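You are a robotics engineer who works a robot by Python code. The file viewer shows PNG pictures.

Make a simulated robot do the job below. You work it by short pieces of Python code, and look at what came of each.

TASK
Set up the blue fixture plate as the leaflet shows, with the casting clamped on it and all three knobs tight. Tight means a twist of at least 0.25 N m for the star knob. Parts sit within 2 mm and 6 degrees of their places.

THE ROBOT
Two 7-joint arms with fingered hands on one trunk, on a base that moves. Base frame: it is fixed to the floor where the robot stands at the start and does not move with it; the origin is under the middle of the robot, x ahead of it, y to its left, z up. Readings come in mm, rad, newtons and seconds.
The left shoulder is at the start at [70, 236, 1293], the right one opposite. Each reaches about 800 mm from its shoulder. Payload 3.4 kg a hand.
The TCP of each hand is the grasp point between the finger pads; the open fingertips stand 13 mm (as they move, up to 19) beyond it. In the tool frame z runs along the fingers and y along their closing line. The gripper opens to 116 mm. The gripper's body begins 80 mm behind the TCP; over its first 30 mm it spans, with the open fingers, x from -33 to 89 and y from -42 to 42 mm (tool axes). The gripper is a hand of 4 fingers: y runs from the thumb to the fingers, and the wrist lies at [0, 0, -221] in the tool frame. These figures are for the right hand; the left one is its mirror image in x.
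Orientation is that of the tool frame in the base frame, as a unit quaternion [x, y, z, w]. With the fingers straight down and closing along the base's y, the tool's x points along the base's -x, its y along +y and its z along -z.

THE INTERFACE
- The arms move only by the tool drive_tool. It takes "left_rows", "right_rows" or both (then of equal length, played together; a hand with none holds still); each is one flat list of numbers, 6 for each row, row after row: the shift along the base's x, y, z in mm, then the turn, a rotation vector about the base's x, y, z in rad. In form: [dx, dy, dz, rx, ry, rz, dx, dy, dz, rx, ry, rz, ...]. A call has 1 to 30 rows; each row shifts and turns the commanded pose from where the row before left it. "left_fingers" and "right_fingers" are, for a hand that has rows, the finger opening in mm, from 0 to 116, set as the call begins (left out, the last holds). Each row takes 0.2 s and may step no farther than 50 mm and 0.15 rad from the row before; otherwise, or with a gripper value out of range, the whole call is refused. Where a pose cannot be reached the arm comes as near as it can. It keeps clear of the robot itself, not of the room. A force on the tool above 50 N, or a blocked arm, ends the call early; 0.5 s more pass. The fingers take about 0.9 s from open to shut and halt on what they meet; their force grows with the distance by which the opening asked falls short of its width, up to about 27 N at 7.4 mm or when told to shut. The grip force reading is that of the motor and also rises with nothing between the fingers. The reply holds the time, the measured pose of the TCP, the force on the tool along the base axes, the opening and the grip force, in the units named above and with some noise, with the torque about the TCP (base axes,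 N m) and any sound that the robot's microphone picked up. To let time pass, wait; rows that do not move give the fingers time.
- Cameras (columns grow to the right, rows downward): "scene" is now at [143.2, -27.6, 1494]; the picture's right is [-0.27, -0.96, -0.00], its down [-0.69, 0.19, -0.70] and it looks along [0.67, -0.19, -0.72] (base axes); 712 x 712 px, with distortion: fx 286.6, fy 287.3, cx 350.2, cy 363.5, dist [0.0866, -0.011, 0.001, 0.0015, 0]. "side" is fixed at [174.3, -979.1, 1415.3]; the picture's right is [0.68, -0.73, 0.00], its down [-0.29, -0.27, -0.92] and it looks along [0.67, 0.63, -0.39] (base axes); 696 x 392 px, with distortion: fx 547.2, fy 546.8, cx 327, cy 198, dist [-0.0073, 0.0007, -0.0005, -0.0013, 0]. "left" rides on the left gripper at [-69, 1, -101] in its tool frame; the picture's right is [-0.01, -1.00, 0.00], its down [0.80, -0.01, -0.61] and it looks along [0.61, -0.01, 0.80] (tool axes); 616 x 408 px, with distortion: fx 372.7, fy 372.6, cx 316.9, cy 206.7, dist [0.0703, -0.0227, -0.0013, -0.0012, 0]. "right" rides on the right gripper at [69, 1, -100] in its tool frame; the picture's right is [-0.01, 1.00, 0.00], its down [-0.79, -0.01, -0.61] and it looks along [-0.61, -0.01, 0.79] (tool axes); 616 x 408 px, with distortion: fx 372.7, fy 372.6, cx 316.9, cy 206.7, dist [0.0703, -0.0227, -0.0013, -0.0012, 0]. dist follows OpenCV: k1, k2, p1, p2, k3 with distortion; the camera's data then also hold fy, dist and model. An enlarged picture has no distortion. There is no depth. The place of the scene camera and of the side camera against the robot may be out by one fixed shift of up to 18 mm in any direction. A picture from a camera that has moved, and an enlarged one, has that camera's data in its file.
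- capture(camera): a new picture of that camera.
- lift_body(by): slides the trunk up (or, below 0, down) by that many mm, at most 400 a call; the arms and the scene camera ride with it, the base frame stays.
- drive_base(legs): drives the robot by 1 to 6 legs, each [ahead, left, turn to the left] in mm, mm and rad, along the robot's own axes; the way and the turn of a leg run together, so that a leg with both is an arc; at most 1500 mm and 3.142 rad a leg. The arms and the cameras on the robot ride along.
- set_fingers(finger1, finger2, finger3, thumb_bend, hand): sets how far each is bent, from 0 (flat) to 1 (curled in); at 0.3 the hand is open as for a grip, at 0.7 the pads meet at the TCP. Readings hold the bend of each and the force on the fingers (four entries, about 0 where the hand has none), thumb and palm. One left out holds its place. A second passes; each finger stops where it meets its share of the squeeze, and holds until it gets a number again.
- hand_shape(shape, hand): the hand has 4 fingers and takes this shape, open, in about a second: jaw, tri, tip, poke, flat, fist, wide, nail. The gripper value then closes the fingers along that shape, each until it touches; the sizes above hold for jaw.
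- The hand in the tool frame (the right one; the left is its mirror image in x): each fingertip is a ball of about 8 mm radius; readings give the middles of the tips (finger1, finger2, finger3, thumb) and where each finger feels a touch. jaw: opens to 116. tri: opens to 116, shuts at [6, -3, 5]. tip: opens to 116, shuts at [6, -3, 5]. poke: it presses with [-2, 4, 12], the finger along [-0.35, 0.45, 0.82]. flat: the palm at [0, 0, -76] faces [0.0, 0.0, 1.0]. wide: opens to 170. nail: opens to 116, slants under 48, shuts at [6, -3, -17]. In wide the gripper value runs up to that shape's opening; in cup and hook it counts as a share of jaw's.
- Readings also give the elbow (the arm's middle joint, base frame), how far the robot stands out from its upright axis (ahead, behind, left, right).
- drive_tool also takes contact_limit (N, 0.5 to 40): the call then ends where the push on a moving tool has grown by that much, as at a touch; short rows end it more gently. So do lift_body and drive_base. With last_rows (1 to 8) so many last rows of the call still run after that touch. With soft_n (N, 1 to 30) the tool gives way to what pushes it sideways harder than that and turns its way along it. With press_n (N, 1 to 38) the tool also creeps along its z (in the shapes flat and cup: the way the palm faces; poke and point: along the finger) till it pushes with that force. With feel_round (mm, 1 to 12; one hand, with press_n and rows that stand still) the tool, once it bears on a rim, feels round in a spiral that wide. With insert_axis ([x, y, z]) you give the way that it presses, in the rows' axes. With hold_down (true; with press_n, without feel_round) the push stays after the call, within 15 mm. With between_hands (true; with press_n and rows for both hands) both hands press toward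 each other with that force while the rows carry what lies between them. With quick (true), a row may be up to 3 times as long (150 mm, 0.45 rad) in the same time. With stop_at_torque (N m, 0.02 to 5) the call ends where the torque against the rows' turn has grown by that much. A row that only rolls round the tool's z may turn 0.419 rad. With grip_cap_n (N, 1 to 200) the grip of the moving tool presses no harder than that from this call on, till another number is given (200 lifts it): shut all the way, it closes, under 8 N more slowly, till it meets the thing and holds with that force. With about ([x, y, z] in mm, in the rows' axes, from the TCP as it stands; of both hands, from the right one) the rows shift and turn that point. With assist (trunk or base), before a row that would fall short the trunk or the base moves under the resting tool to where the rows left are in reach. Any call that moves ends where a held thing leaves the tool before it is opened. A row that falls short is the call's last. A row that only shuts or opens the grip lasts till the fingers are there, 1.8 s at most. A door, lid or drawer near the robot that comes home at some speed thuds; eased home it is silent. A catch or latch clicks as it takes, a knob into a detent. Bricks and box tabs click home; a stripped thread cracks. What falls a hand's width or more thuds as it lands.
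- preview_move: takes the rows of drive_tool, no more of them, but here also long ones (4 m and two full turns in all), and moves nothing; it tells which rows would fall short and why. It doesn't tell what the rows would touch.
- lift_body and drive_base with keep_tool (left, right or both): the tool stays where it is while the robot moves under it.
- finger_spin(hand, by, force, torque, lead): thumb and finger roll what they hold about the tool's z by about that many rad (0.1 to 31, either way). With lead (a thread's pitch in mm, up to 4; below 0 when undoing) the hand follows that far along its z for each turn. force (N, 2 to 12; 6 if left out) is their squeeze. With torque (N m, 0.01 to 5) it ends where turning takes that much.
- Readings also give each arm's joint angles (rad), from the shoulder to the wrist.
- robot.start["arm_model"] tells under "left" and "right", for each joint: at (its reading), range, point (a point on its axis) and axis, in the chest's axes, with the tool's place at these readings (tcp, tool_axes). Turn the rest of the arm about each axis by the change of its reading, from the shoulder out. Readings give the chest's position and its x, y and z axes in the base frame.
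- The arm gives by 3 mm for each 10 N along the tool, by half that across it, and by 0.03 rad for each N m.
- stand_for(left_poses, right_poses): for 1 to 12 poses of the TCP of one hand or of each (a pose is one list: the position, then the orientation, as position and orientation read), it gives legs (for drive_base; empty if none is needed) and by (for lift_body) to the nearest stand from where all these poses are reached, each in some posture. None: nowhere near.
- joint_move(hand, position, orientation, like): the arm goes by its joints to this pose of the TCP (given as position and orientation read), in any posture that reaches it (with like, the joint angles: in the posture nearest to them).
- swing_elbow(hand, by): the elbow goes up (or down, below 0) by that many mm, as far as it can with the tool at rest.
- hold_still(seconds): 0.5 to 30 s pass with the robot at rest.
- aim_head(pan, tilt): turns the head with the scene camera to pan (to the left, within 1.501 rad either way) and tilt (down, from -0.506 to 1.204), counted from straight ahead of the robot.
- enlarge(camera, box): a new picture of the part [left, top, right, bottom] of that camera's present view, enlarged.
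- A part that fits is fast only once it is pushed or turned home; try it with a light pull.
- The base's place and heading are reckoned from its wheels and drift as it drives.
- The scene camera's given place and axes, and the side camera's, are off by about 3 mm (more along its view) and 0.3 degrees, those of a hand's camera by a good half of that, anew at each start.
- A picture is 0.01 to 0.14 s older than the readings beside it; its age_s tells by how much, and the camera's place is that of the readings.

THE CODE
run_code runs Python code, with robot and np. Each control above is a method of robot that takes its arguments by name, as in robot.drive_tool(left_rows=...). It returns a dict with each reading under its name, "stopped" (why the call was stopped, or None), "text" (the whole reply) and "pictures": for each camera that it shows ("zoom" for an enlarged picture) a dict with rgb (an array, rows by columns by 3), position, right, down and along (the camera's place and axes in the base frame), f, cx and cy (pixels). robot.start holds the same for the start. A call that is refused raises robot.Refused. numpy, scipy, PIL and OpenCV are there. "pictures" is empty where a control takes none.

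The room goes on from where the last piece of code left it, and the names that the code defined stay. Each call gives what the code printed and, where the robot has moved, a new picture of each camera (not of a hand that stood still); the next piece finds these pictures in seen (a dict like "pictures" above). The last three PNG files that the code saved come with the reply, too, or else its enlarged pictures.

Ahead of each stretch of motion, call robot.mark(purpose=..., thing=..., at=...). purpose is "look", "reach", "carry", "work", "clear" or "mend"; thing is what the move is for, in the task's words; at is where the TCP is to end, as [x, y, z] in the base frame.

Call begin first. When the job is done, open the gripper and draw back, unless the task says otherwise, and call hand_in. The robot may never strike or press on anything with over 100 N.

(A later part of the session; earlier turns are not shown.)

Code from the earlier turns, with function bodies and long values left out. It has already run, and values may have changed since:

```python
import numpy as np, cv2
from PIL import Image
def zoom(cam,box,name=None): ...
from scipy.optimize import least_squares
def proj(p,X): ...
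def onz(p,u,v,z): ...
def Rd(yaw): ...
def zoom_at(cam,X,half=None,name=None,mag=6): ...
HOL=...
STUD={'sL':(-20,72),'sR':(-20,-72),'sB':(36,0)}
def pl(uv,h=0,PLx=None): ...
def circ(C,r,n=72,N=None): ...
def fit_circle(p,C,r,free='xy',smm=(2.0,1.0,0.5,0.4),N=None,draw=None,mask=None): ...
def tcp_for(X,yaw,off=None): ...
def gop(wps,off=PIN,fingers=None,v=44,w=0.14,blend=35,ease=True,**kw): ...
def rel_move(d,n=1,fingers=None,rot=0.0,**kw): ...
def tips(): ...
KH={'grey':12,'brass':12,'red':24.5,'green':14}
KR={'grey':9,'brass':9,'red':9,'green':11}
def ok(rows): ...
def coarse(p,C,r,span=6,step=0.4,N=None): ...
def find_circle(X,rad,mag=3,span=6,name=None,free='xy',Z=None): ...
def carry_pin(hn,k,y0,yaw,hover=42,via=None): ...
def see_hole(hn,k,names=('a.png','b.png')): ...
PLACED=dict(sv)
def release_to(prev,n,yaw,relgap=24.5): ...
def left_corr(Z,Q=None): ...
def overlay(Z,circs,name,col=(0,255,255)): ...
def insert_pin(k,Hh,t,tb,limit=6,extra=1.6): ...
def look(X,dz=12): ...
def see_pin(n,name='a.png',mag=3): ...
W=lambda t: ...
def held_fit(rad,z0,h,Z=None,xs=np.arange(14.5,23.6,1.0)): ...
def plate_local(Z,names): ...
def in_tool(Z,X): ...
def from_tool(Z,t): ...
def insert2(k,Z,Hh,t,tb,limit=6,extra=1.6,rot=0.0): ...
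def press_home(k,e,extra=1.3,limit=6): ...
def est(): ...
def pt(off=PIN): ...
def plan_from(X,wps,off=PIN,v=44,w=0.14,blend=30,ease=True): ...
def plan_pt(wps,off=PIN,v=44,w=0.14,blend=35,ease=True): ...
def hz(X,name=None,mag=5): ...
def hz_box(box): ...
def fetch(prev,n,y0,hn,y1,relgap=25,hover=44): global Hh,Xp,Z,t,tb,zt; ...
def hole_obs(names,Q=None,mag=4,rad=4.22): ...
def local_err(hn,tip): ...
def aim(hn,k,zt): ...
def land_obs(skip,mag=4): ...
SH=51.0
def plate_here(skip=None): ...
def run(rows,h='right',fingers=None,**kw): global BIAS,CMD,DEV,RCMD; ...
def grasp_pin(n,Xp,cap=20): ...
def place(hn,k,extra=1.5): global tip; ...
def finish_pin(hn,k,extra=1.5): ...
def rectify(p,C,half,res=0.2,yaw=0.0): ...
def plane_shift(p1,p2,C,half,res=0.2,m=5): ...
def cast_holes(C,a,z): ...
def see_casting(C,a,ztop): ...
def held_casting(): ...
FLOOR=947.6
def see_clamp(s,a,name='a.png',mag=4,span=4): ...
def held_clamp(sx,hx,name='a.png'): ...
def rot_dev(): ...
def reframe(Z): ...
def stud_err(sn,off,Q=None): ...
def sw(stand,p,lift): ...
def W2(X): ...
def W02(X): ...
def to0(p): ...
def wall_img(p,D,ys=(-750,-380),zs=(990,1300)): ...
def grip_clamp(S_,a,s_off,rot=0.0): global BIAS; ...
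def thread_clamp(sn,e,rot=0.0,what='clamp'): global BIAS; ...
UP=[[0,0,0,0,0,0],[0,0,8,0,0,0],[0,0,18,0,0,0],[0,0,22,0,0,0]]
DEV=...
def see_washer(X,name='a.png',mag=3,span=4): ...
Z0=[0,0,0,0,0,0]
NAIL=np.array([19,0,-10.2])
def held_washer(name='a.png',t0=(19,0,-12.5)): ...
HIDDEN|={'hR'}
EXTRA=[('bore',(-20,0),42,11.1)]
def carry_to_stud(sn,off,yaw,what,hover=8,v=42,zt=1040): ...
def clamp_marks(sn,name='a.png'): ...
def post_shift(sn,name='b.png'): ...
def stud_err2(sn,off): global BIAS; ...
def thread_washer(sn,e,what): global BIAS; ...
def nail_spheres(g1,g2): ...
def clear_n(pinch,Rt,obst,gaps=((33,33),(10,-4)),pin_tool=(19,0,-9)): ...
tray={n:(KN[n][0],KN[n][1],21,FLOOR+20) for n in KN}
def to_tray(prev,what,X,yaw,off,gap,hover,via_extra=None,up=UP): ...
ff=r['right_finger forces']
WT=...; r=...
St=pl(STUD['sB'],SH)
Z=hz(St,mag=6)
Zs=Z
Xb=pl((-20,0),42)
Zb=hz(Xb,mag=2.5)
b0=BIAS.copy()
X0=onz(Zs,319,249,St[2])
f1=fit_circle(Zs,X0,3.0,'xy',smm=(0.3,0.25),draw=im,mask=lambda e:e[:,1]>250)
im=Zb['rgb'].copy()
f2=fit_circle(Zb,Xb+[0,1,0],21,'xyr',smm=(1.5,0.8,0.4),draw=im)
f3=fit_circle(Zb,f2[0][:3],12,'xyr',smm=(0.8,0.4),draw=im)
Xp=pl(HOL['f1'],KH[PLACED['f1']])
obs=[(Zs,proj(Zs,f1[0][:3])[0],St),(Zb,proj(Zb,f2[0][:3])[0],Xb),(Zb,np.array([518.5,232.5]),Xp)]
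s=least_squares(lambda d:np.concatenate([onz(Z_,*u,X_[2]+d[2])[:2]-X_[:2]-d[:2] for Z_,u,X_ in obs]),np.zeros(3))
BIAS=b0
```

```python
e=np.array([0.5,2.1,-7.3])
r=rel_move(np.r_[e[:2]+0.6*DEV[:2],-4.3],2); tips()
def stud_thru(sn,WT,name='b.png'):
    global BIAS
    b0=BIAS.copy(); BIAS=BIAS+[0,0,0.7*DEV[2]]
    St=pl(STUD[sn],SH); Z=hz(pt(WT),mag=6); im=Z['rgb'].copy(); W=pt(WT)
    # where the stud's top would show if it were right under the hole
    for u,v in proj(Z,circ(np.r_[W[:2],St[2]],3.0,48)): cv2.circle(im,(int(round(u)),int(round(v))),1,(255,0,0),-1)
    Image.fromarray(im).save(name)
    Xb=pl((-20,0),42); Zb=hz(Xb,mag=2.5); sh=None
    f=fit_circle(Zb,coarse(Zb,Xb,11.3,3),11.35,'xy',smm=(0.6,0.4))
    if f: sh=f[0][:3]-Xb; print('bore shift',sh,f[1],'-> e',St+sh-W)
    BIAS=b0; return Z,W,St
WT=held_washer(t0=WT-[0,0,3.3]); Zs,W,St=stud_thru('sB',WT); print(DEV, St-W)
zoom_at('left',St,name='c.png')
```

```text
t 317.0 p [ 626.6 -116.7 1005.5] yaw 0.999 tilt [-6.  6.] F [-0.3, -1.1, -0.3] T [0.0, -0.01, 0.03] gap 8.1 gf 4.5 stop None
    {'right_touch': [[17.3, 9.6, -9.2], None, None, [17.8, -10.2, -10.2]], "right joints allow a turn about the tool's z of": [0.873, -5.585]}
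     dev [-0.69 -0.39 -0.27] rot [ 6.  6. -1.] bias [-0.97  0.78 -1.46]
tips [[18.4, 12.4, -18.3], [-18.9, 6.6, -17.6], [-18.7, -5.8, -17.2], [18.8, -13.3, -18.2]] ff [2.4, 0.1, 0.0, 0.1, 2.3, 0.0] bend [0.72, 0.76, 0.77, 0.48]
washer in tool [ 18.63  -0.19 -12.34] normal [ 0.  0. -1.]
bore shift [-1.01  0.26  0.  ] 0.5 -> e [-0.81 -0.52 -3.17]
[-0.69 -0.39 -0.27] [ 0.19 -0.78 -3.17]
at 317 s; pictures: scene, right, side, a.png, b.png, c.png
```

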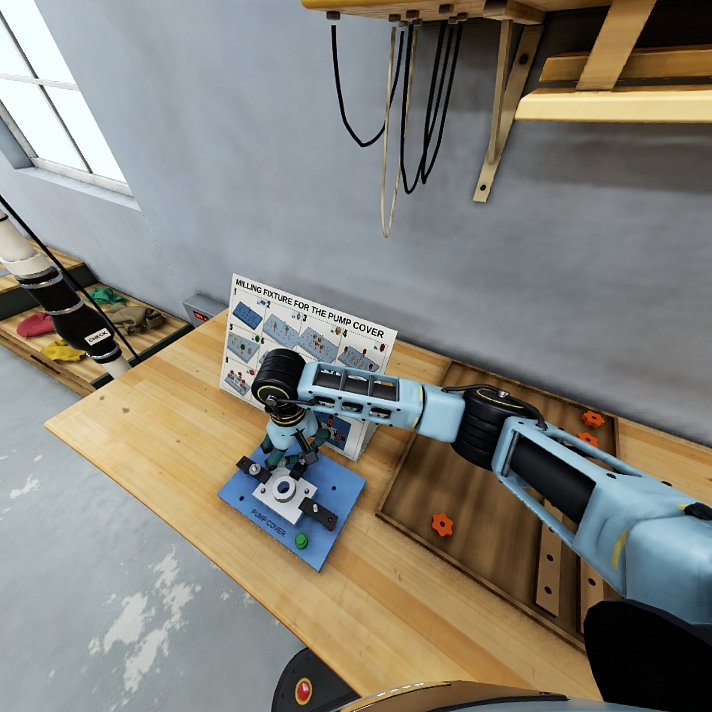

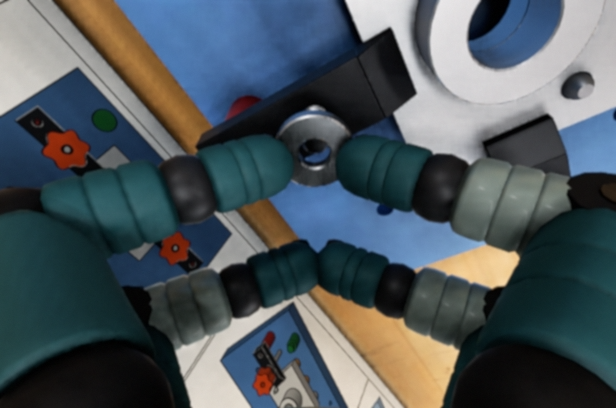

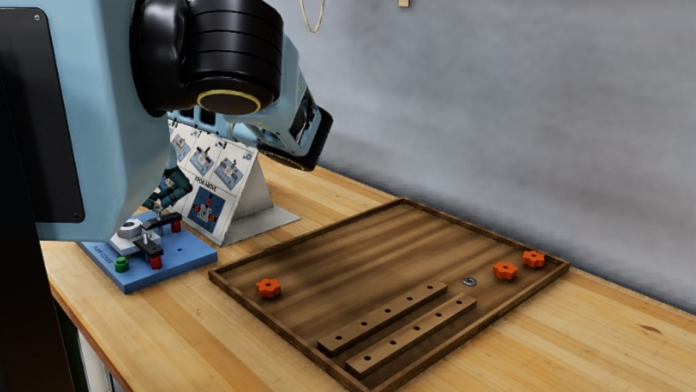

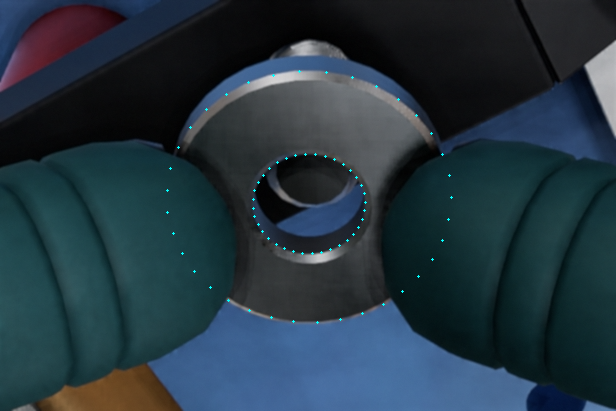

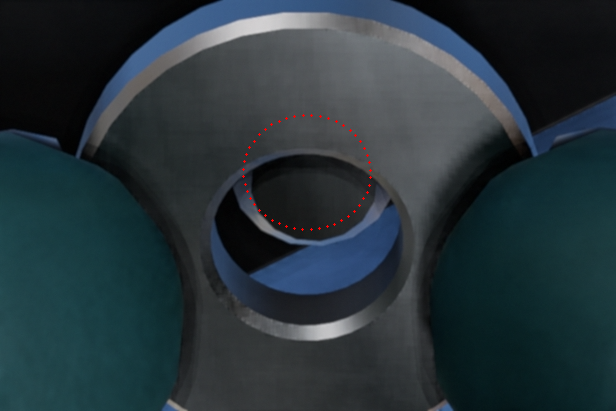

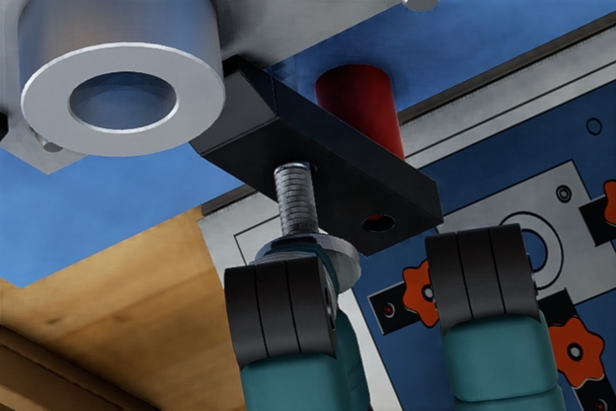

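```python
e=np.array([-0.1,0.45,-2.9])
r=thread_washer('sB',e,'second washer')
```

```text
t 319.5 p [ 626.4 -115.   990.7] yaw 0.999 tilt [-6.  6.] F [0.0, 0.0, -1.0] T [0.02, 0.0, 0.02] gap 5.5 gf 5.0 stop stopped in row 8 (right hand): the force on the tool changed by as much as was asked; the commanded pose now lies on the row's line, as far along as the tool got
    {'right_touch': [[19.1, 3.7, -20.9], None, None, [20.0, -4.7, -17.8]], "right joints allow a turn about the tool's z of": [0.873, -5.585], 'stopped in row 8 (right hand)': "the force on the tool changed by as much as was asked; the commanded pose now lies on the row's line, as far along as the tool got"}
tips [[18.6, 9.9, -19.6], [-19.1, 6.5, -18.2], [-18.7, -5.8, -17.2], [18.4, -12.5, -19.0]] ff [0.5, 0.0, 0.0, 0.0, 1.4, 0.0] bend [0.74, 0.76, 0.76, 0.48]
at 319 s; pictures: scene, right, side, a.png, b.png, c.png
```

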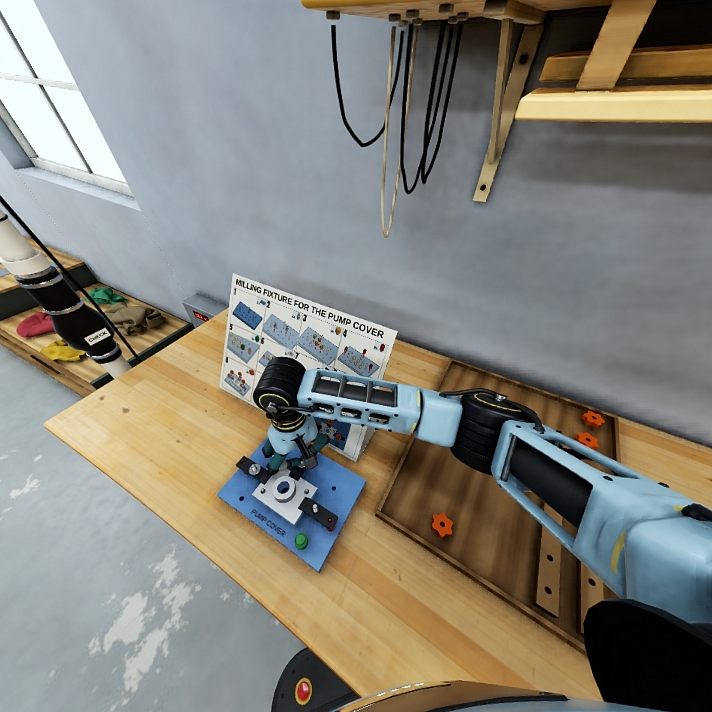

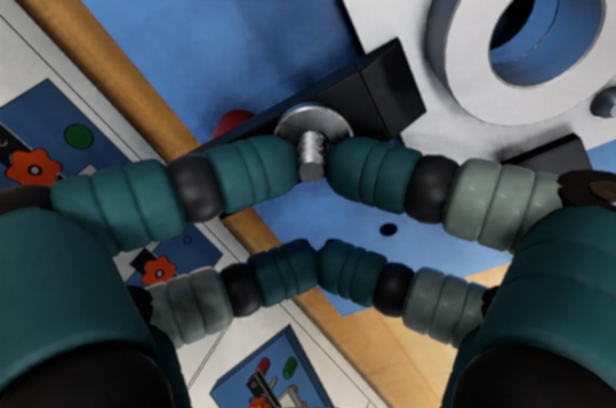

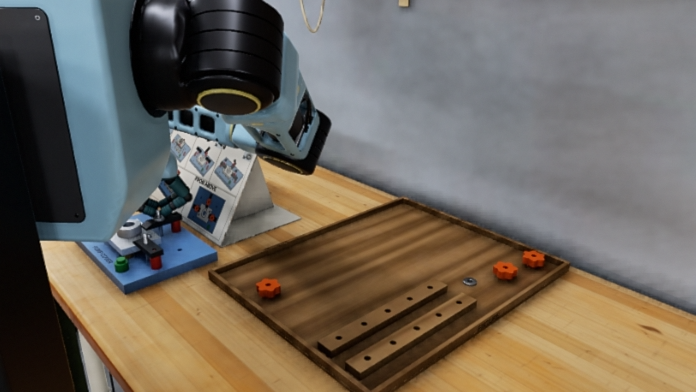

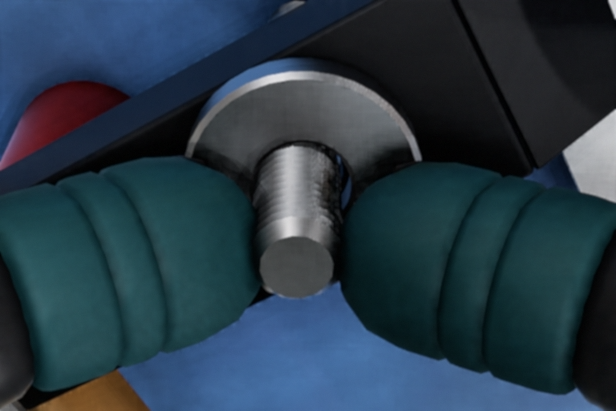

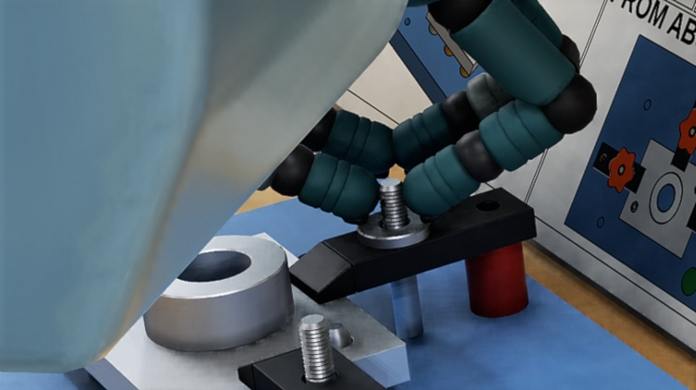

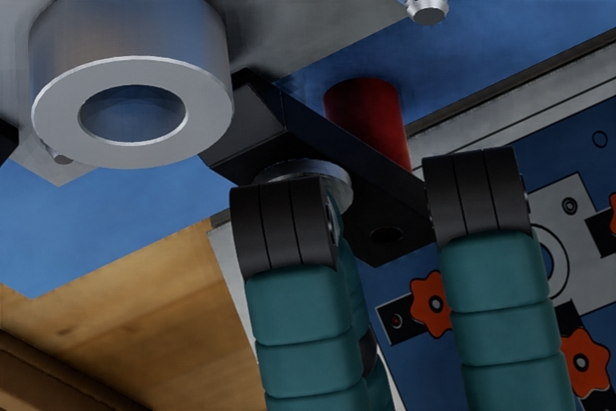

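```python
print(UP)
X3=np.array([891.2,-615.4,FLOOR])
r=to_tray('second washer','third washer',X3,3.0,NAIL,32,30); tips()
Wp,q=see_washer(np.r_[X3[:2],950.9],span=6); print(DEV)
look(pl(STUD['sB'],40),0)
```

```text
[[0, 0, 0, 0, 0, 0], [0, 0, 8, 0, 0, 0], [0, 0, 18, 0, 0, 0], [0, 0, 22, 0, 0, 0]]
t 321.7 p [ 627.  -115.4 1038.1] yaw 0.999 tilt [-6.  6.] F [-0.2, 0.1, 1.2] T [0.0, 0.0, -0.02] gap 31.5 gf 0.1 stop None
    {"right joints allow a turn about the tool's z of": [0.698, -5.585]}
     dev [ 0.79 -1.02  0.54] rot [ 6.  6. -1.] bias [-0.83  0.6  -1.37]
t 326.5 p [ 874.1 -612.5  966.8] yaw 2.995 tilt [  1. -10.] F [0.2, 0.3, -0.1] T [0.0, -0.01, -0.03] gap 31.5 gf 0.0 stop None
    {"right joints allow a turn about the tool's z of": [3.665, -2.269]}
     dev [ 1.76 -0.24 -0.89] rot [-10.  -1.  -5.] bias [-0.52  0.56 -1.52]
[0.667, 1.782, -1.299, 1.803, -1.545, 0.937, -0.665]
tips [[18.8, 23.9, -17.3], [-19.2, 24.4, -17.3], [-19.0, -23.6, -17.4], [18.8, -24.3, -17.9]] ff [0.0, 0.1, 0.0, 0.0, 0.0, 0.0] bend [0.63, 0.63, 0.63, 0.48]
washer [ 891.17 -615.99  950.9 ] 0.76 hole (array([ 891.01, -616.18,  950.9 ,    4.25]), 1.0) free z (array([ 891.85, -616.27,  952.68,   10.85]), 1.0) in tool [18.74  0.59 16.34]
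[ 1.76 -0.24 -0.89]
at 327 s; pictures: scene, right, side, a.png, b.png, c.png
```

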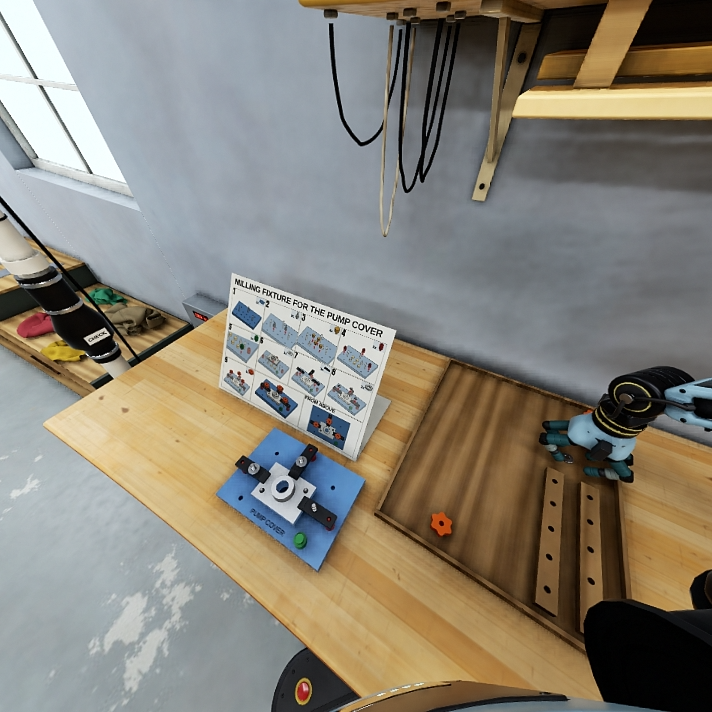

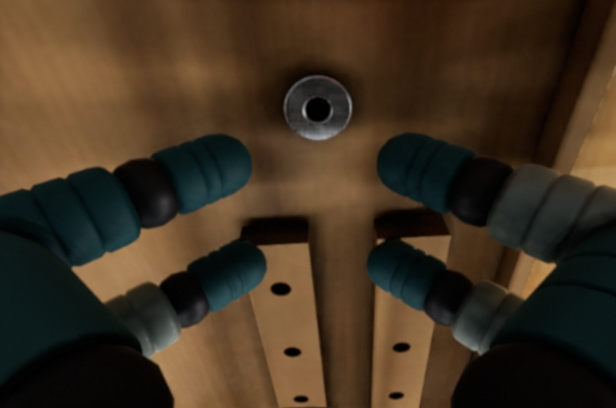

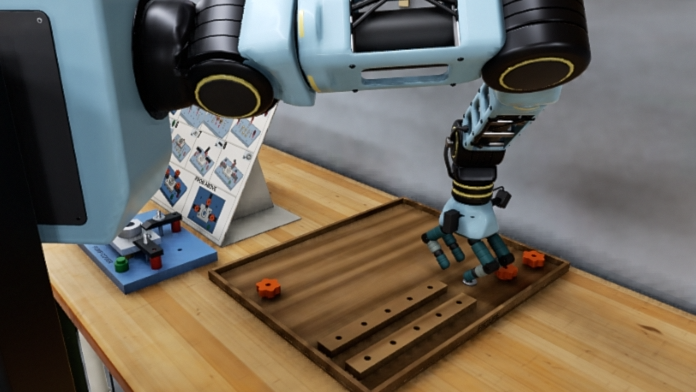

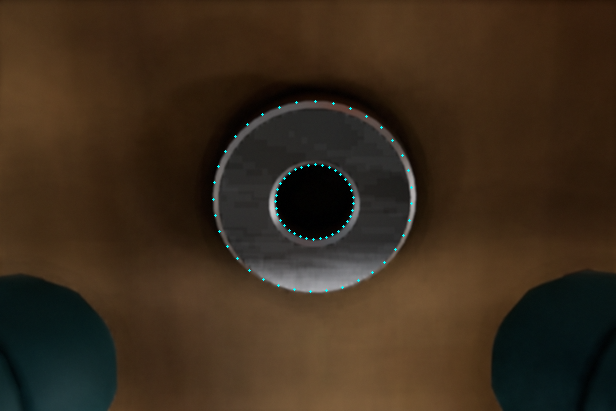

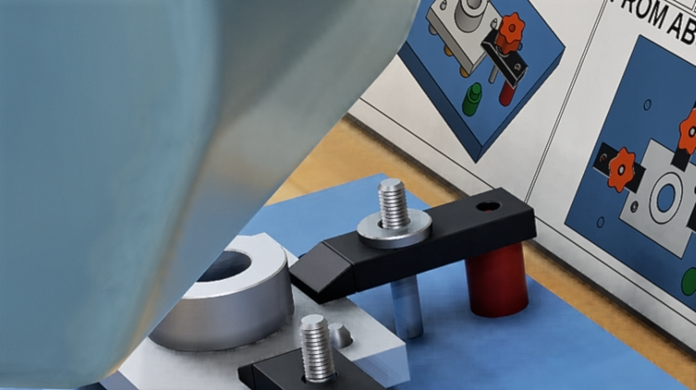

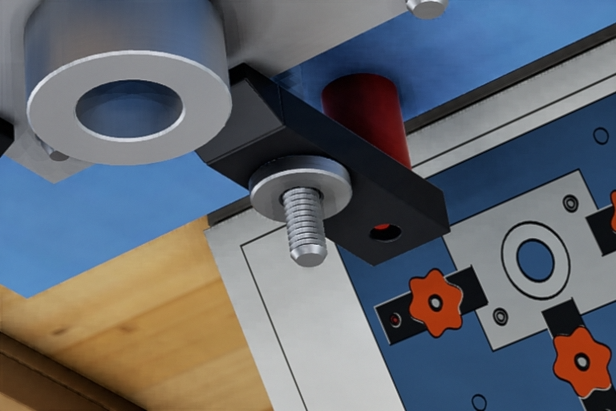

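```python
full=reframe(dict(robot.capture(camera='right')['pictures']['right']))
Zr=reframe(zoom('right',[220,180,470,346],'a.png'))
G=Wp+0.5*DEV
tc=tcp_for(np.r_[G[:2],FLOOR],3.0,NAIL)
for u,v in [(247,219),(308,218),(376,211),(446,210)]:
    X=onz(full,u,v,FLOOR); print(X,Rd(3.0).inv().apply(X+0.5*DEV*[1,1,0]-tc))
print(tray)
```

```text
loat64(824.2084096710612), np.float64(-587.8413301155521), 4, 959.6), 'r1_4_10': (np.float64(825.079426280819), np.float64(-577.8793358340075), 4, 959.6), 'r1_8_-10': (np.float64(827.3221907739212), np.float64(-598.1517310409997), 4, 959.6), 'r1_8_0': (np.float64(828.193207383679), np.float64(-588.1897367594552), 4, 959.6), 'r1_8_10': (np.float64(829.0642239934368), np.float64(-578.2277424779106), 4, 959.6), 'r1_12_-10': (np.float64(831.306988486539), np.float64(-598.5001376849029), 4, 959.6), 'r1_12_0': (np.float64(832.1780050962968), np.float64(-588.5381434033584), 4, 959.6), 'r1_12_10': (np.float64(833.0490217060546), np.float64(-578.5761491218138), 4, 959.6), 'r1_16_-10': (np.float64(835.2917861991568), np.float64(-598.848544328806), 4, 959.6), 'r1_16_0': (np.float64(836.1628028089146), np.float64(-588.8865500472615), 4, 959.6), 'r1_16_10': (np.float64(837.0338194186725), np.float64(-578.924555765717), 4, 959.6), 'r1_20_-10': (np.float64(839.2765839117747), np.float64(-599.1969509727091), 4, 959.6), 'r1_20_0': (np.float64(840.1476005215325), np.float64(-589.2349566911646), 4, 959.6), 'r1_20_10': (np.float64(841.0186171312903), np.float64(-579.27296240962), 4, 959.6), 'r2_-80_-10': (np.float64(734.427241764376), np.float64(-645.3395385170384), 4, 959.6), 'r2_-80_0': (np.float64(735.3321949336208), np.float64(-635.3805697068917), 4, 959.6), 'r2_-80_10': (np.float64(736.2371481028656), np.float64(-625.4216008967451), 4, 959.6), 'r2_-76_-10':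 (np.float64(738.4108292884347), np.float64(-645.7015197847362), 4, 959.6), 'r2_-76_0': (np.float64(739.3157824576795), np.float64(-635.7425509745896), 4, 959.6), 'r2_-76_10': (np.float64(740.2207356269242), np.float64(-625.7835821644429), 4, 959.6), 'r2_-72_-10': (np.float64(742.3944168124934), np.float64(-646.0635010524342), 4, 959.6), 'r2_-72_0': (np.float64(743.2993699817382), np.float64(-636.1045322422875), 4, 959.6), 'r2_-72_10': (np.float64(744.204323150983), np.float64(-626.1455634321409), 4, 959.6), 'r2_-68_-10': (np.float64(746.3780043365521), np.float64(-646.425482320132), 4, 959.6), 'r2_-68_0': (np.float64(747.2829575057968), np.float64(-636.4665135099854), 4, 959.6), 'r2_-68_10': (np.float64(748.1879106750416), np.float64(-626.5075446998387), 4, 959.6), 'r2_-64_-10': (np.float64(750.3615918606107), np.float64(-646.7874635878298), 4, 959.6), 'r2_-64_0': (np.float64(751.2665450298555), np.float64(-636.8284947776832), 4, 959.6), 'r2_-64_10': (np.float64(752.1714981991003), np.float64(-626.8695259675366), 4, 959.6), 'r2_-60_-10': (np.float64(754.3451793846693), np.float64(-647.1494448555278), 4, 959.6), 'r2_-60_0': (np.float64(755.2501325539141), np.float64(-637.1904760453812), 4, 959.6), 'r2_-60_10': (np.float64(756.1550857231589), np.float64(-627.2315072352345), 4, 959.6), 'r2_-56_-10': (np.float64(758.3287669087281), np.float64(-647.5114261232256), 4, 959.6), 'r2_-56_0': (np.float64(759.2337200779729), np.float64(-637.552457313079), 4, 959.6), 'r2_-56_10': (np.float64(760.1386732472176), np.float64(-627.5934885029324), 4, 959.6), 'r2_-52_-10': (np.float64(762.3123544327867), np.float64(-647.8734073909236), 4, 959.6), 'r2_-52_0': (np.float64(763.2173076020315), np.float64(-637.914438580777), 4, 959.6), 'r2_-52_10': (np.float64(764.1222607712763), np.float64(-627.9554697706303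), 4, 959.6), 'r2_-48_-10': (np.float64(766.2959419568454), np.float64(-648.2353886586214), 4, 959.6), 'r2_-48_0': (np.float64(767.2008951260901), np.float64(-638.2764198484748), 4, 959.6), 'r2_-48_10': (np.float64(768.1058482953349), np.float64(-628.3174510383282), 4, 959.6), 'r2_-44_-10': (np.float64(770.279529480904), np.float64(-648.5973699263193), 4, 959.6), 'r2_-44_0': (np.float64(771.1844826501488), np.float64(-638.6384011161726), 4, 959.6), 'r2_-44_10': (np.float64(772.0894358193935), np.float64(-628.679432306026), 4, 959.6), 'r2_-40_-10': (np.float64(774.2631170049627), np.float64(-648.9593511940172), 4, 959.6), 'r2_-40_0': (np.float64(775.1680701742075), np.float64(-639.0003823838706), 4, 959.6), 'r2_-40_10': (np.float64(776.0730233434523), np.float64(-629.041413573724), 4, 959.6), 'r2_-36_-10': (np.float64(778.2467045290214), np.float64(-649.3213324617151), 4, 959.6), 'r2_-36_0': (np.float64(779.1516576982661), np.float64(-639.3623636515684), 4, 959.6), 'r2_-36_10': (np.float64(780.0566108675109), np.float64(-629.4033948414218), 4, 959.6), 'r2_-32_-10': (np.float64(782.23029205308), np.float64(-649.683313729413), 4, 959.6), 'r2_-32_0': (np.float64(783.1352452223248), np.float64(-639.7243449192664), 4, 959.6), 'r2_-32_10': (np.float64(784.0401983915696), np.float64(-629.7653761091198), 4, 959.6), 'r2_-28_-10': (np.float64(786.2138795771386), np.float64(-650.0452949971109), 4, 959.6), 'r2_-28_0': (np.float64(787.1188327463834), np.float64(-640.0863261869642), 4, 959.6), 'r2_-28_10': (np.float64(788.0237859156282), np.float64(-630.1273573768176), 4, 959.6), 'r2_-24_-10': (np.float64(790.1974671011974), np.float64(-650.4072762648088), 4, 959.6), 'r2_-24_0': (np.float64(791.1024202704422), np.float64(-640.4483074546622), 4, 959.6), 'r2_-24_10': (np.float64(792.007373439687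), np.float64(-630.4893386445156), 4, 959.6), 'r2_-20_-10': (np.float64(794.181054625256), np.float64(-650.7692575325067), 4, 959.6), 'r2_-20_0': (np.float64(795.0860077945008), np.float64(-640.81028872236), 4, 959.6), 'r2_-20_10': (np.float64(795.9909609637456), np.float64(-630.8513199122134), 4, 959.6), 'r2_-16_-10': (np.float64(798.1646421493147), np.float64(-651.1312388002045), 4, 959.6), 'r2_-16_0': (np.float64(799.0695953185594), np.float64(-641.1722699900579), 4, 959.6), 'r2_-16_10': (np.float64(799.9745484878042), np.float64(-631.2133011799112), 4, 959.6), 'r2_-12_-10': (np.float64(802.1482296733733), np.float64(-651.4932200679025), 4, 959.6), 'r2_-12_0': (np.float64(803.0531828426181), np.float64(-641.5342512577558), 4, 959.6), 'r2_-12_10': (np.float64(803.9581360118628), np.float64(-631.5752824476092), 4, 959.6), 'r2_-8_-10': (np.float64(806.131817197432), np.float64(-651.8552013356003), 4, 959.6), 'r2_-8_0': (np.float64(807.0367703666768), np.float64(-641.8962325254537), 4, 959.6), 'r2_-8_10': (np.float64(807.9417235359216), np.float64(-631.937263715307), 4, 959.6), 'r2_-4_-10': (np.float64(810.1154047214907), np.float64(-652.2171826032983), 4, 959.6), 'r2_-4_0': (np.float64(811.0203578907355), np.float64(-642.2582137931516), 4, 959.6), 'r2_-4_10': (np.float64(811.9253110599802), np.float64(-632.299244983005), 4, 959.6), 'r2_0_-10': (np.float64(814.0989922455493), np.float64(-652.5791638709961), 4, 959.6), 'r2_0_0': (np.float64(815.0039454147941), np.float64(-642.6201950608495), 4, 959.6), 'r2_0_10': (np.float64(815.9088985840389), np.float64(-632.6612262507028), 4, 959.6), 'r2_4_-10': (np.float64(818.082579769608), np.float64(-652.941145138694), 4, 959.6), 'r2_4_0': (np.float64(818.9875329388527), np.float64(-642.9821763285473), 4, 959.6), 'r2_4_10': (np.float64(819.8924861080975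), np.float64(-633.0232075184007), 4, 959.6), 'r2_8_-10': (np.float64(822.0661672936666), np.float64(-653.3031264063919), 4, 959.6), 'r2_8_0': (np.float64(822.9711204629114), np.float64(-643.3441575962453), 4, 959.6), 'r2_8_10': (np.float64(823.8760736321561), np.float64(-633.3851887860986), 4, 959.6), 'r2_12_-10': (np.float64(826.0497548177253), np.float64(-653.6651076740898), 4, 959.6), 'r2_12_0': (np.float64(826.9547079869701), np.float64(-643.7061388639431), 4, 959.6), 'r2_12_10': (np.float64(827.8596611562149), np.float64(-633.7471700537965), 4, 959.6), 'r2_16_-10': (np.float64(830.033342341784), np.float64(-654.0270889417877), 4, 959.6), 'r2_16_0': (np.float64(830.9382955110287), np.float64(-644.0681201316411), 4, 959.6), 'r2_16_10': (np.float64(831.8432486802735), np.float64(-634.1091513214944), 4, 959.6), 'r2_20_-10': (np.float64(834.0169298658426), np.float64(-654.3890702094856), 4, 959.6), 'r2_20_0': (np.float64(834.9218830350874), np.float64(-644.4301013993389), 4, 959.6), 'r2_20_10': (np.float64(835.8268362043322), np.float64(-634.4711325891923), 4, 959.6)}
at 327 s; pictures: a.png
```

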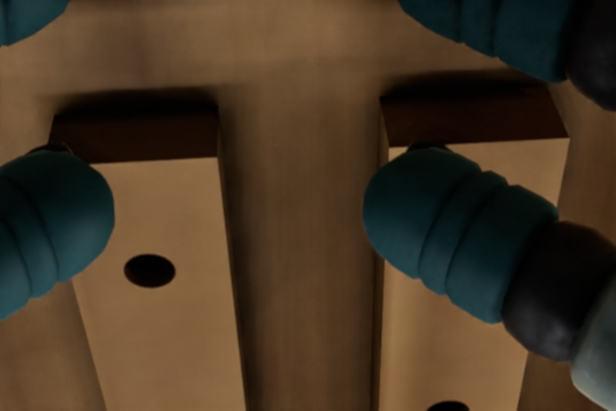

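```python
for u,v,h in [(55,117,0),(219,114,0),(381,102,0),(549,87,0),(217,156,12),(90,163,12),(388,147,12),(568,138,12)]:
    X=onz(Zr,u,v,FLOOR+h); print(X,Rd(3.0).inv().apply(X+0.5*DEV*[1,1,0]-tc))
```

```text
[ 843.01 -576.83  947.6 ] [-34.2  -31.97 -10.2 ]
[ 839.42 -604.6   947.6 ] [-33.84  -3.98 -10.2 ]
[ 837.88 -632.02  947.6 ] [-31.49  23.39 -10.2 ]
[ 836.87 -659.87  947.6 ] [-28.56  51.1  -10.2 ]
[ 840.87 -604.7   959.6 ] [-32.39  -4.08 -22.2 ]
[ 842.46 -584.38  959.6 ] [-33.68 -24.42 -22.2 ]
[ 838.66 -631.69  959.6 ] [-30.76  22.95 -22.2 ]
[ 836.28 -659.67  959.6 ] [-29.17  50.99 -22.2 ]
at 327 s; pictures: none, as the robot has not moved
```

```python
r=gop([(np.r_[G[:2],FLOOR+2],3.05)],off=NAIL,v=14); tips()
C,q=see_washer(Wp); print('lat',C-pt(NAIL),'DEV',DEV)
```

```text
t 327.8 p [ 873.8 -615.6  939.8] yaw 3.052 tilt [ -6. -10.] F [-0.1, 0.1, 0.2] T [0.01, -0.02, -0.03] gap 31.5 gf 0.0 stop None
    {"right joints allow a turn about the tool's z of": [3.665, -2.269]}
     dev [ 0.82 -0.93 -0.06] rot [-10.   6.   2.] bias [-0.37  0.4  -1.53]
tips [[18.8, 23.9, -17.3], [-19.2, 24.4, -17.3], [-19.0, -23.6, -17.4], [18.8, -24.3, -17.9]] ff [0.0, 0.0, 0.0, 0.0, 0.0, 0.1] bend [0.63, 0.63, 0.63, 0.48]
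washer [ 893.18 -615.68  950.9 ] 0.62 hole (array([ 893.03, -615.59,  950.9 ,    4.25]), 1.0) free z (array([ 893.87, -615.67,  952.47,   10.85]), 1.0) in tool [ 19.93  -0.68 -11.51]
lat [0.99 0.6  1.31] DEV [ 0.82 -0.93 -0.06]
at 328 s; pictures: scene, right, side, a.png
```

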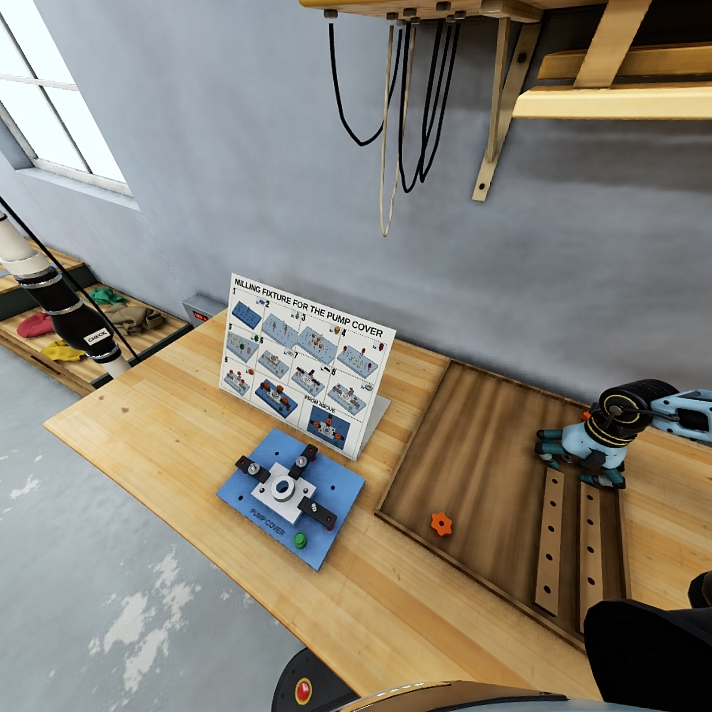

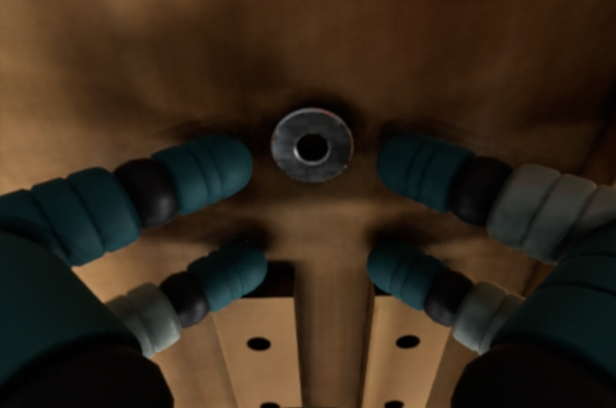

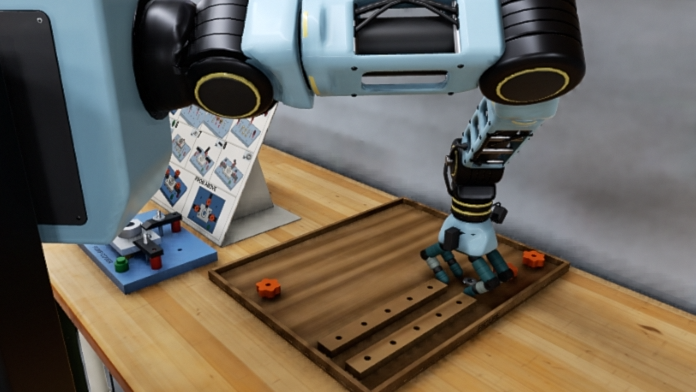

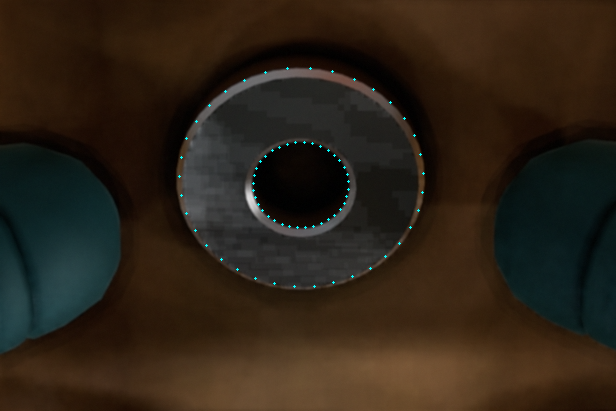

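```python
lat=(C-pt(NAIL))[:2]
b0=BIAS.copy()
r=run([[lat[0]*0.9,lat[1]*0.9,-1,0,0,0]]+[[0,0,-1,0,0,0]]*5,contact_limit=3); tips(); BIAS=b0
if r['stopped']:
    r=run([Z0]*5,fingers=0,grip_cap_n=5,press_n=3); tips()
    ff=r['right_finger forces']
    if ff[0]>0.8 and ff[4]>0.8:
        robot.mark(purpose='carry',thing='third washer',at=[float(a) for a in tcp_for(pl(STUD['sR'],SH-16),3.3,NAIL)])
        r=run([[0,0,8,0,0,0]]*3); tips()
        WT=held_washer()
        ff=r['right_finger forces']
        if ff[0]>0.8 and ff[4]>0.8 and abs(WT[0]-19)<2.5:
            r=carry_to_stud('sR',WT,3.3,'third washer')
            if r is not None:
                WT=held_washer(t0=WT-[0,0,3.3]); e=stud_err2('sR',WT); print(r['right_joint angles'])
                Zs,W,St=stud_thru('sR',WT); zoom_at('side',St,name='c.png')
```

```text
t 329.2 p [ 873.7 -614.   938.6] yaw 3.052 tilt [-4. -8.] F [0.5, 0.1, 2.5] T [0.07, -0.01, 0.03] gap 31.4 gf 0.0 stop stopped in row 4 (right hand): the force on the tool changed by as much as was asked; the commanded pose now lies on the row's line, as far along as the tool got
    {'right_touch': [None, None, [-18.0, -22.6, -7.4], [22.2, -22.5, -8.1]], "right joints allow a turn about the tool's z of": [3.665, -2.269], 'stopped in row 4 (right hand)': "the force on the tool changed by as much as was asked; the commanded pose now lies on the row's line, as far along as the tool got"}
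tips [[18.8, 23.9, -17.3], [-19.2, 24.4, -17.3], [-19.0, -23.6, -17.4], [19.1, -23.8, -17.3]] ff [0.0, 0.0, 0.6, 0.1, 1.8, 0.0] bend [0.62, 0.63, 0.63, 0.48]
t 330.8 p [ 873.9 -613.1  937.6] yaw 3.050 tilt [ -2. -10.] F [-0.8, -0.4, 3.0] T [-0.02, -0.05, 0.0] gap 10.1 gf 5.1 stop None
    {'left_mean force': [-0.04, 0.12, -0.13], 'right_mean force': [-0.09, -0.09, 2.16], 'right_touch': [[19.4, 11.8, -11.3], None, None, [19.4, -9.8, -11.7]], "right joints allow a turn about the tool's z of": [3.665, -2.269]}
tips [[19.2, 15.9, -18.7], [-18.4, 7.4, -17.9], [-19.3, -7.3, -19.4], [18.8, -14.6, -17.4]] ff [3.3, 0.0, 0.0, 0.0, 2.0, 0.1] bend [0.71, 0.76, 0.76, 0.48]
t 332.0 p [ 874.2 -615.   961.9] yaw 3.050 tilt [ -4. -10.] F [0.4, 0.0, 0.5] T [0.02, 0.01, 0.01] gap 9.2 gf 5.1 stop None
    {'right_touch': [[19.1, 11.2, -9.7], None, None, [19.3, -10.6, -10.1]], "right joints allow a turn about the tool's z of": [3.665, -2.269]}
     dev [0.53 0.22 0.34] rot [-10.   4.  -0.] bias [-0.28  0.43 -1.48]
tips [[18.9, 14.1, -18.8], [-18.4, 6.8, -18.8], [-18.7, -5.9, -19.0], [19.5, -14.3, -18.9]] ff [2.5, 0.1, 0.1, 0.0, 2.5, 0.0] bend [0.72, 0.76, 0.76, 0.48]
washer in tool [ 19.26  -0.46 -13.37] normal [ 0.  0. -1.]
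t 335.3 p [ 592.9 -252.  1027.2] yaw -3.038 tilt [  1. -10.] F [0.4, 0.6, -0.4] T [0.04, 0.04, -0.03] gap 0.0 gf 2.6 stop stopped in row 15 (right hand): the held thing left the tool; the commanded pose is now the measured one
    {"right joints allow a turn about the tool's z of": [2.618, -3.665], 'stopped in row 15 (right hand)': 'the held thing left the tool; the commanded pose is now the measured one'}
tips [[18.8, 7.8, -16.2], [-19.1, 6.2, -15.4], [-18.7, -6.0, -16.0], [19.1, -7.1, -16.8]] ff [0.1, 0.0, 0.0, 0.0, 0.0, 0.0] bend [0.75, 0.76, 0.76, 0.54]
washer in tool [ 17.29  -2.68 -13.09] normal [ 0.  0. -1.]
[('hBR', [1.1, -0.5], np.float64(0.22)), ('post', [0.0, -0.7], 1.0)]
stud err [-54.85  47.14 -25.25] DEV [0. 0. 0.]
[0.922, 0.606, -1.288, 2.19, -2.065, 1.778, 0.501]
bore shift [ 0.18 -0.26  0.  ] 0.22 -> e [-54.89  47.57 -25.25]
at 335 s; pictures: scene, right, side, a.png, b.png, c.png
```

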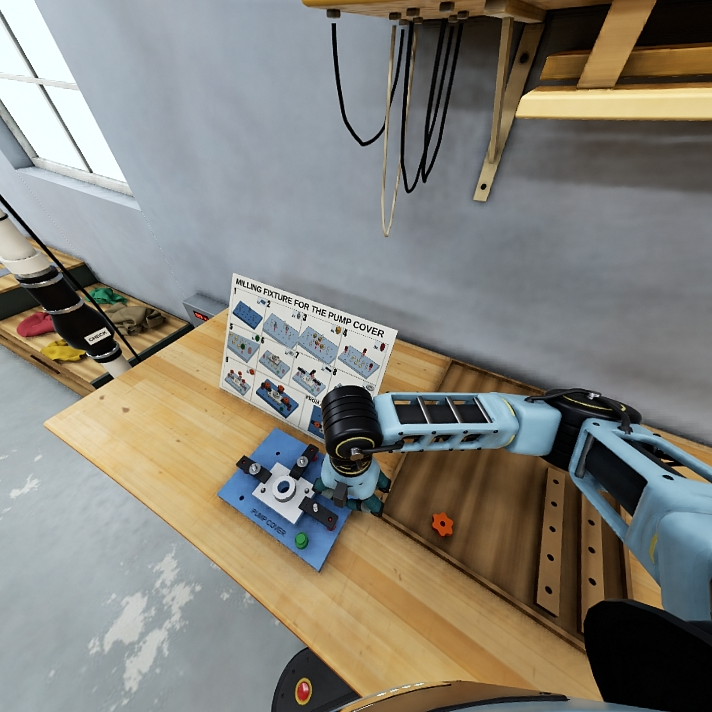

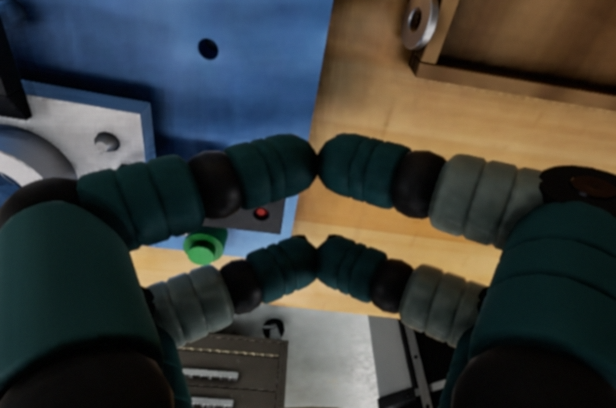

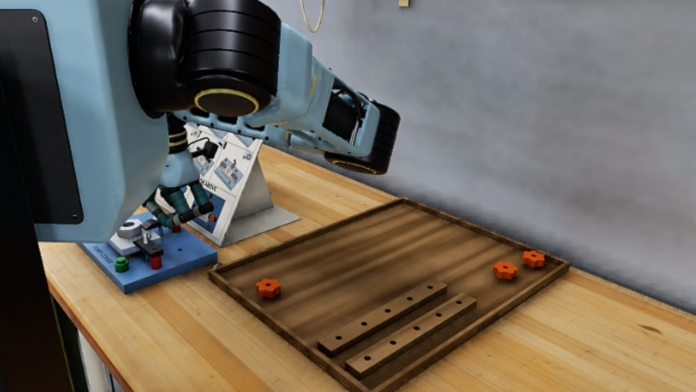

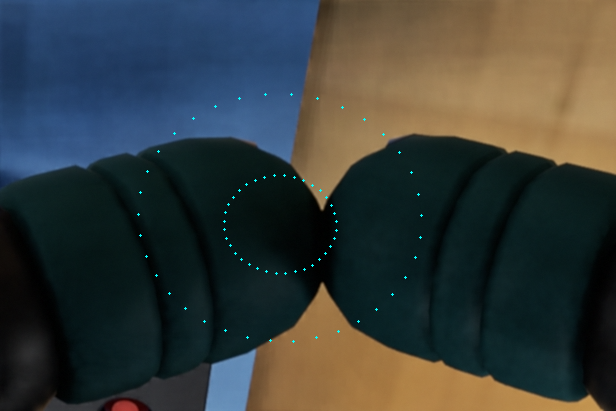

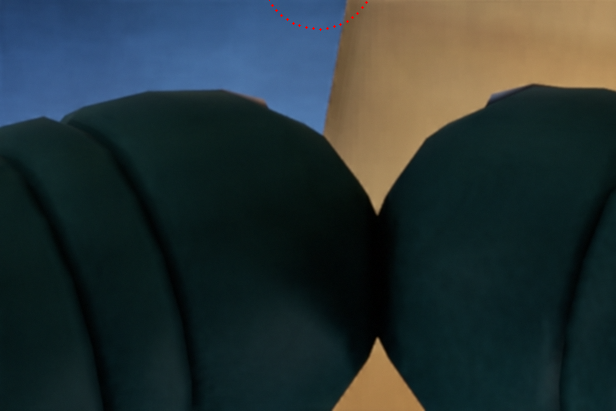

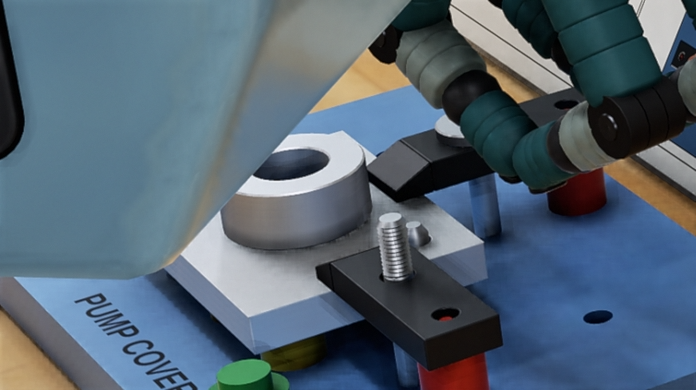

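```python
Zh=reframe(zoom('right',[345,0,499,102],'a.png'))
TABLE=FLOOR-5
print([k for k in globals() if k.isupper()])
X=onz(Zh,300,90,FLOOR+8); print(X)
Zl=zoom_at('left',X,name='b.png',mag=6); Zc=zoom_at('scene',X,name='c.png',mag=6)
```

```text
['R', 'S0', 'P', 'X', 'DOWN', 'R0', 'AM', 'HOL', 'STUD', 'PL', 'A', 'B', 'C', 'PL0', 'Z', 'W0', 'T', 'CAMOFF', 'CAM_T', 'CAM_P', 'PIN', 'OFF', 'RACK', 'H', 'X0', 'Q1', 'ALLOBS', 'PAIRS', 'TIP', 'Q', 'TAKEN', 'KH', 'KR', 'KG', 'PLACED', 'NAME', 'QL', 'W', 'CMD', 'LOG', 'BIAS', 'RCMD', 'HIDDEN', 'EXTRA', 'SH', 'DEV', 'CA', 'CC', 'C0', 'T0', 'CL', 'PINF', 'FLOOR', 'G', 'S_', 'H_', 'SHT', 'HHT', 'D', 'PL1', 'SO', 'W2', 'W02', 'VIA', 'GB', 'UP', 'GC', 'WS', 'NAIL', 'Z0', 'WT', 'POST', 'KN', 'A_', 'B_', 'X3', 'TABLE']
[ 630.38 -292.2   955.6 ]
at 335 s; pictures: a.png, b.png, c.png
```

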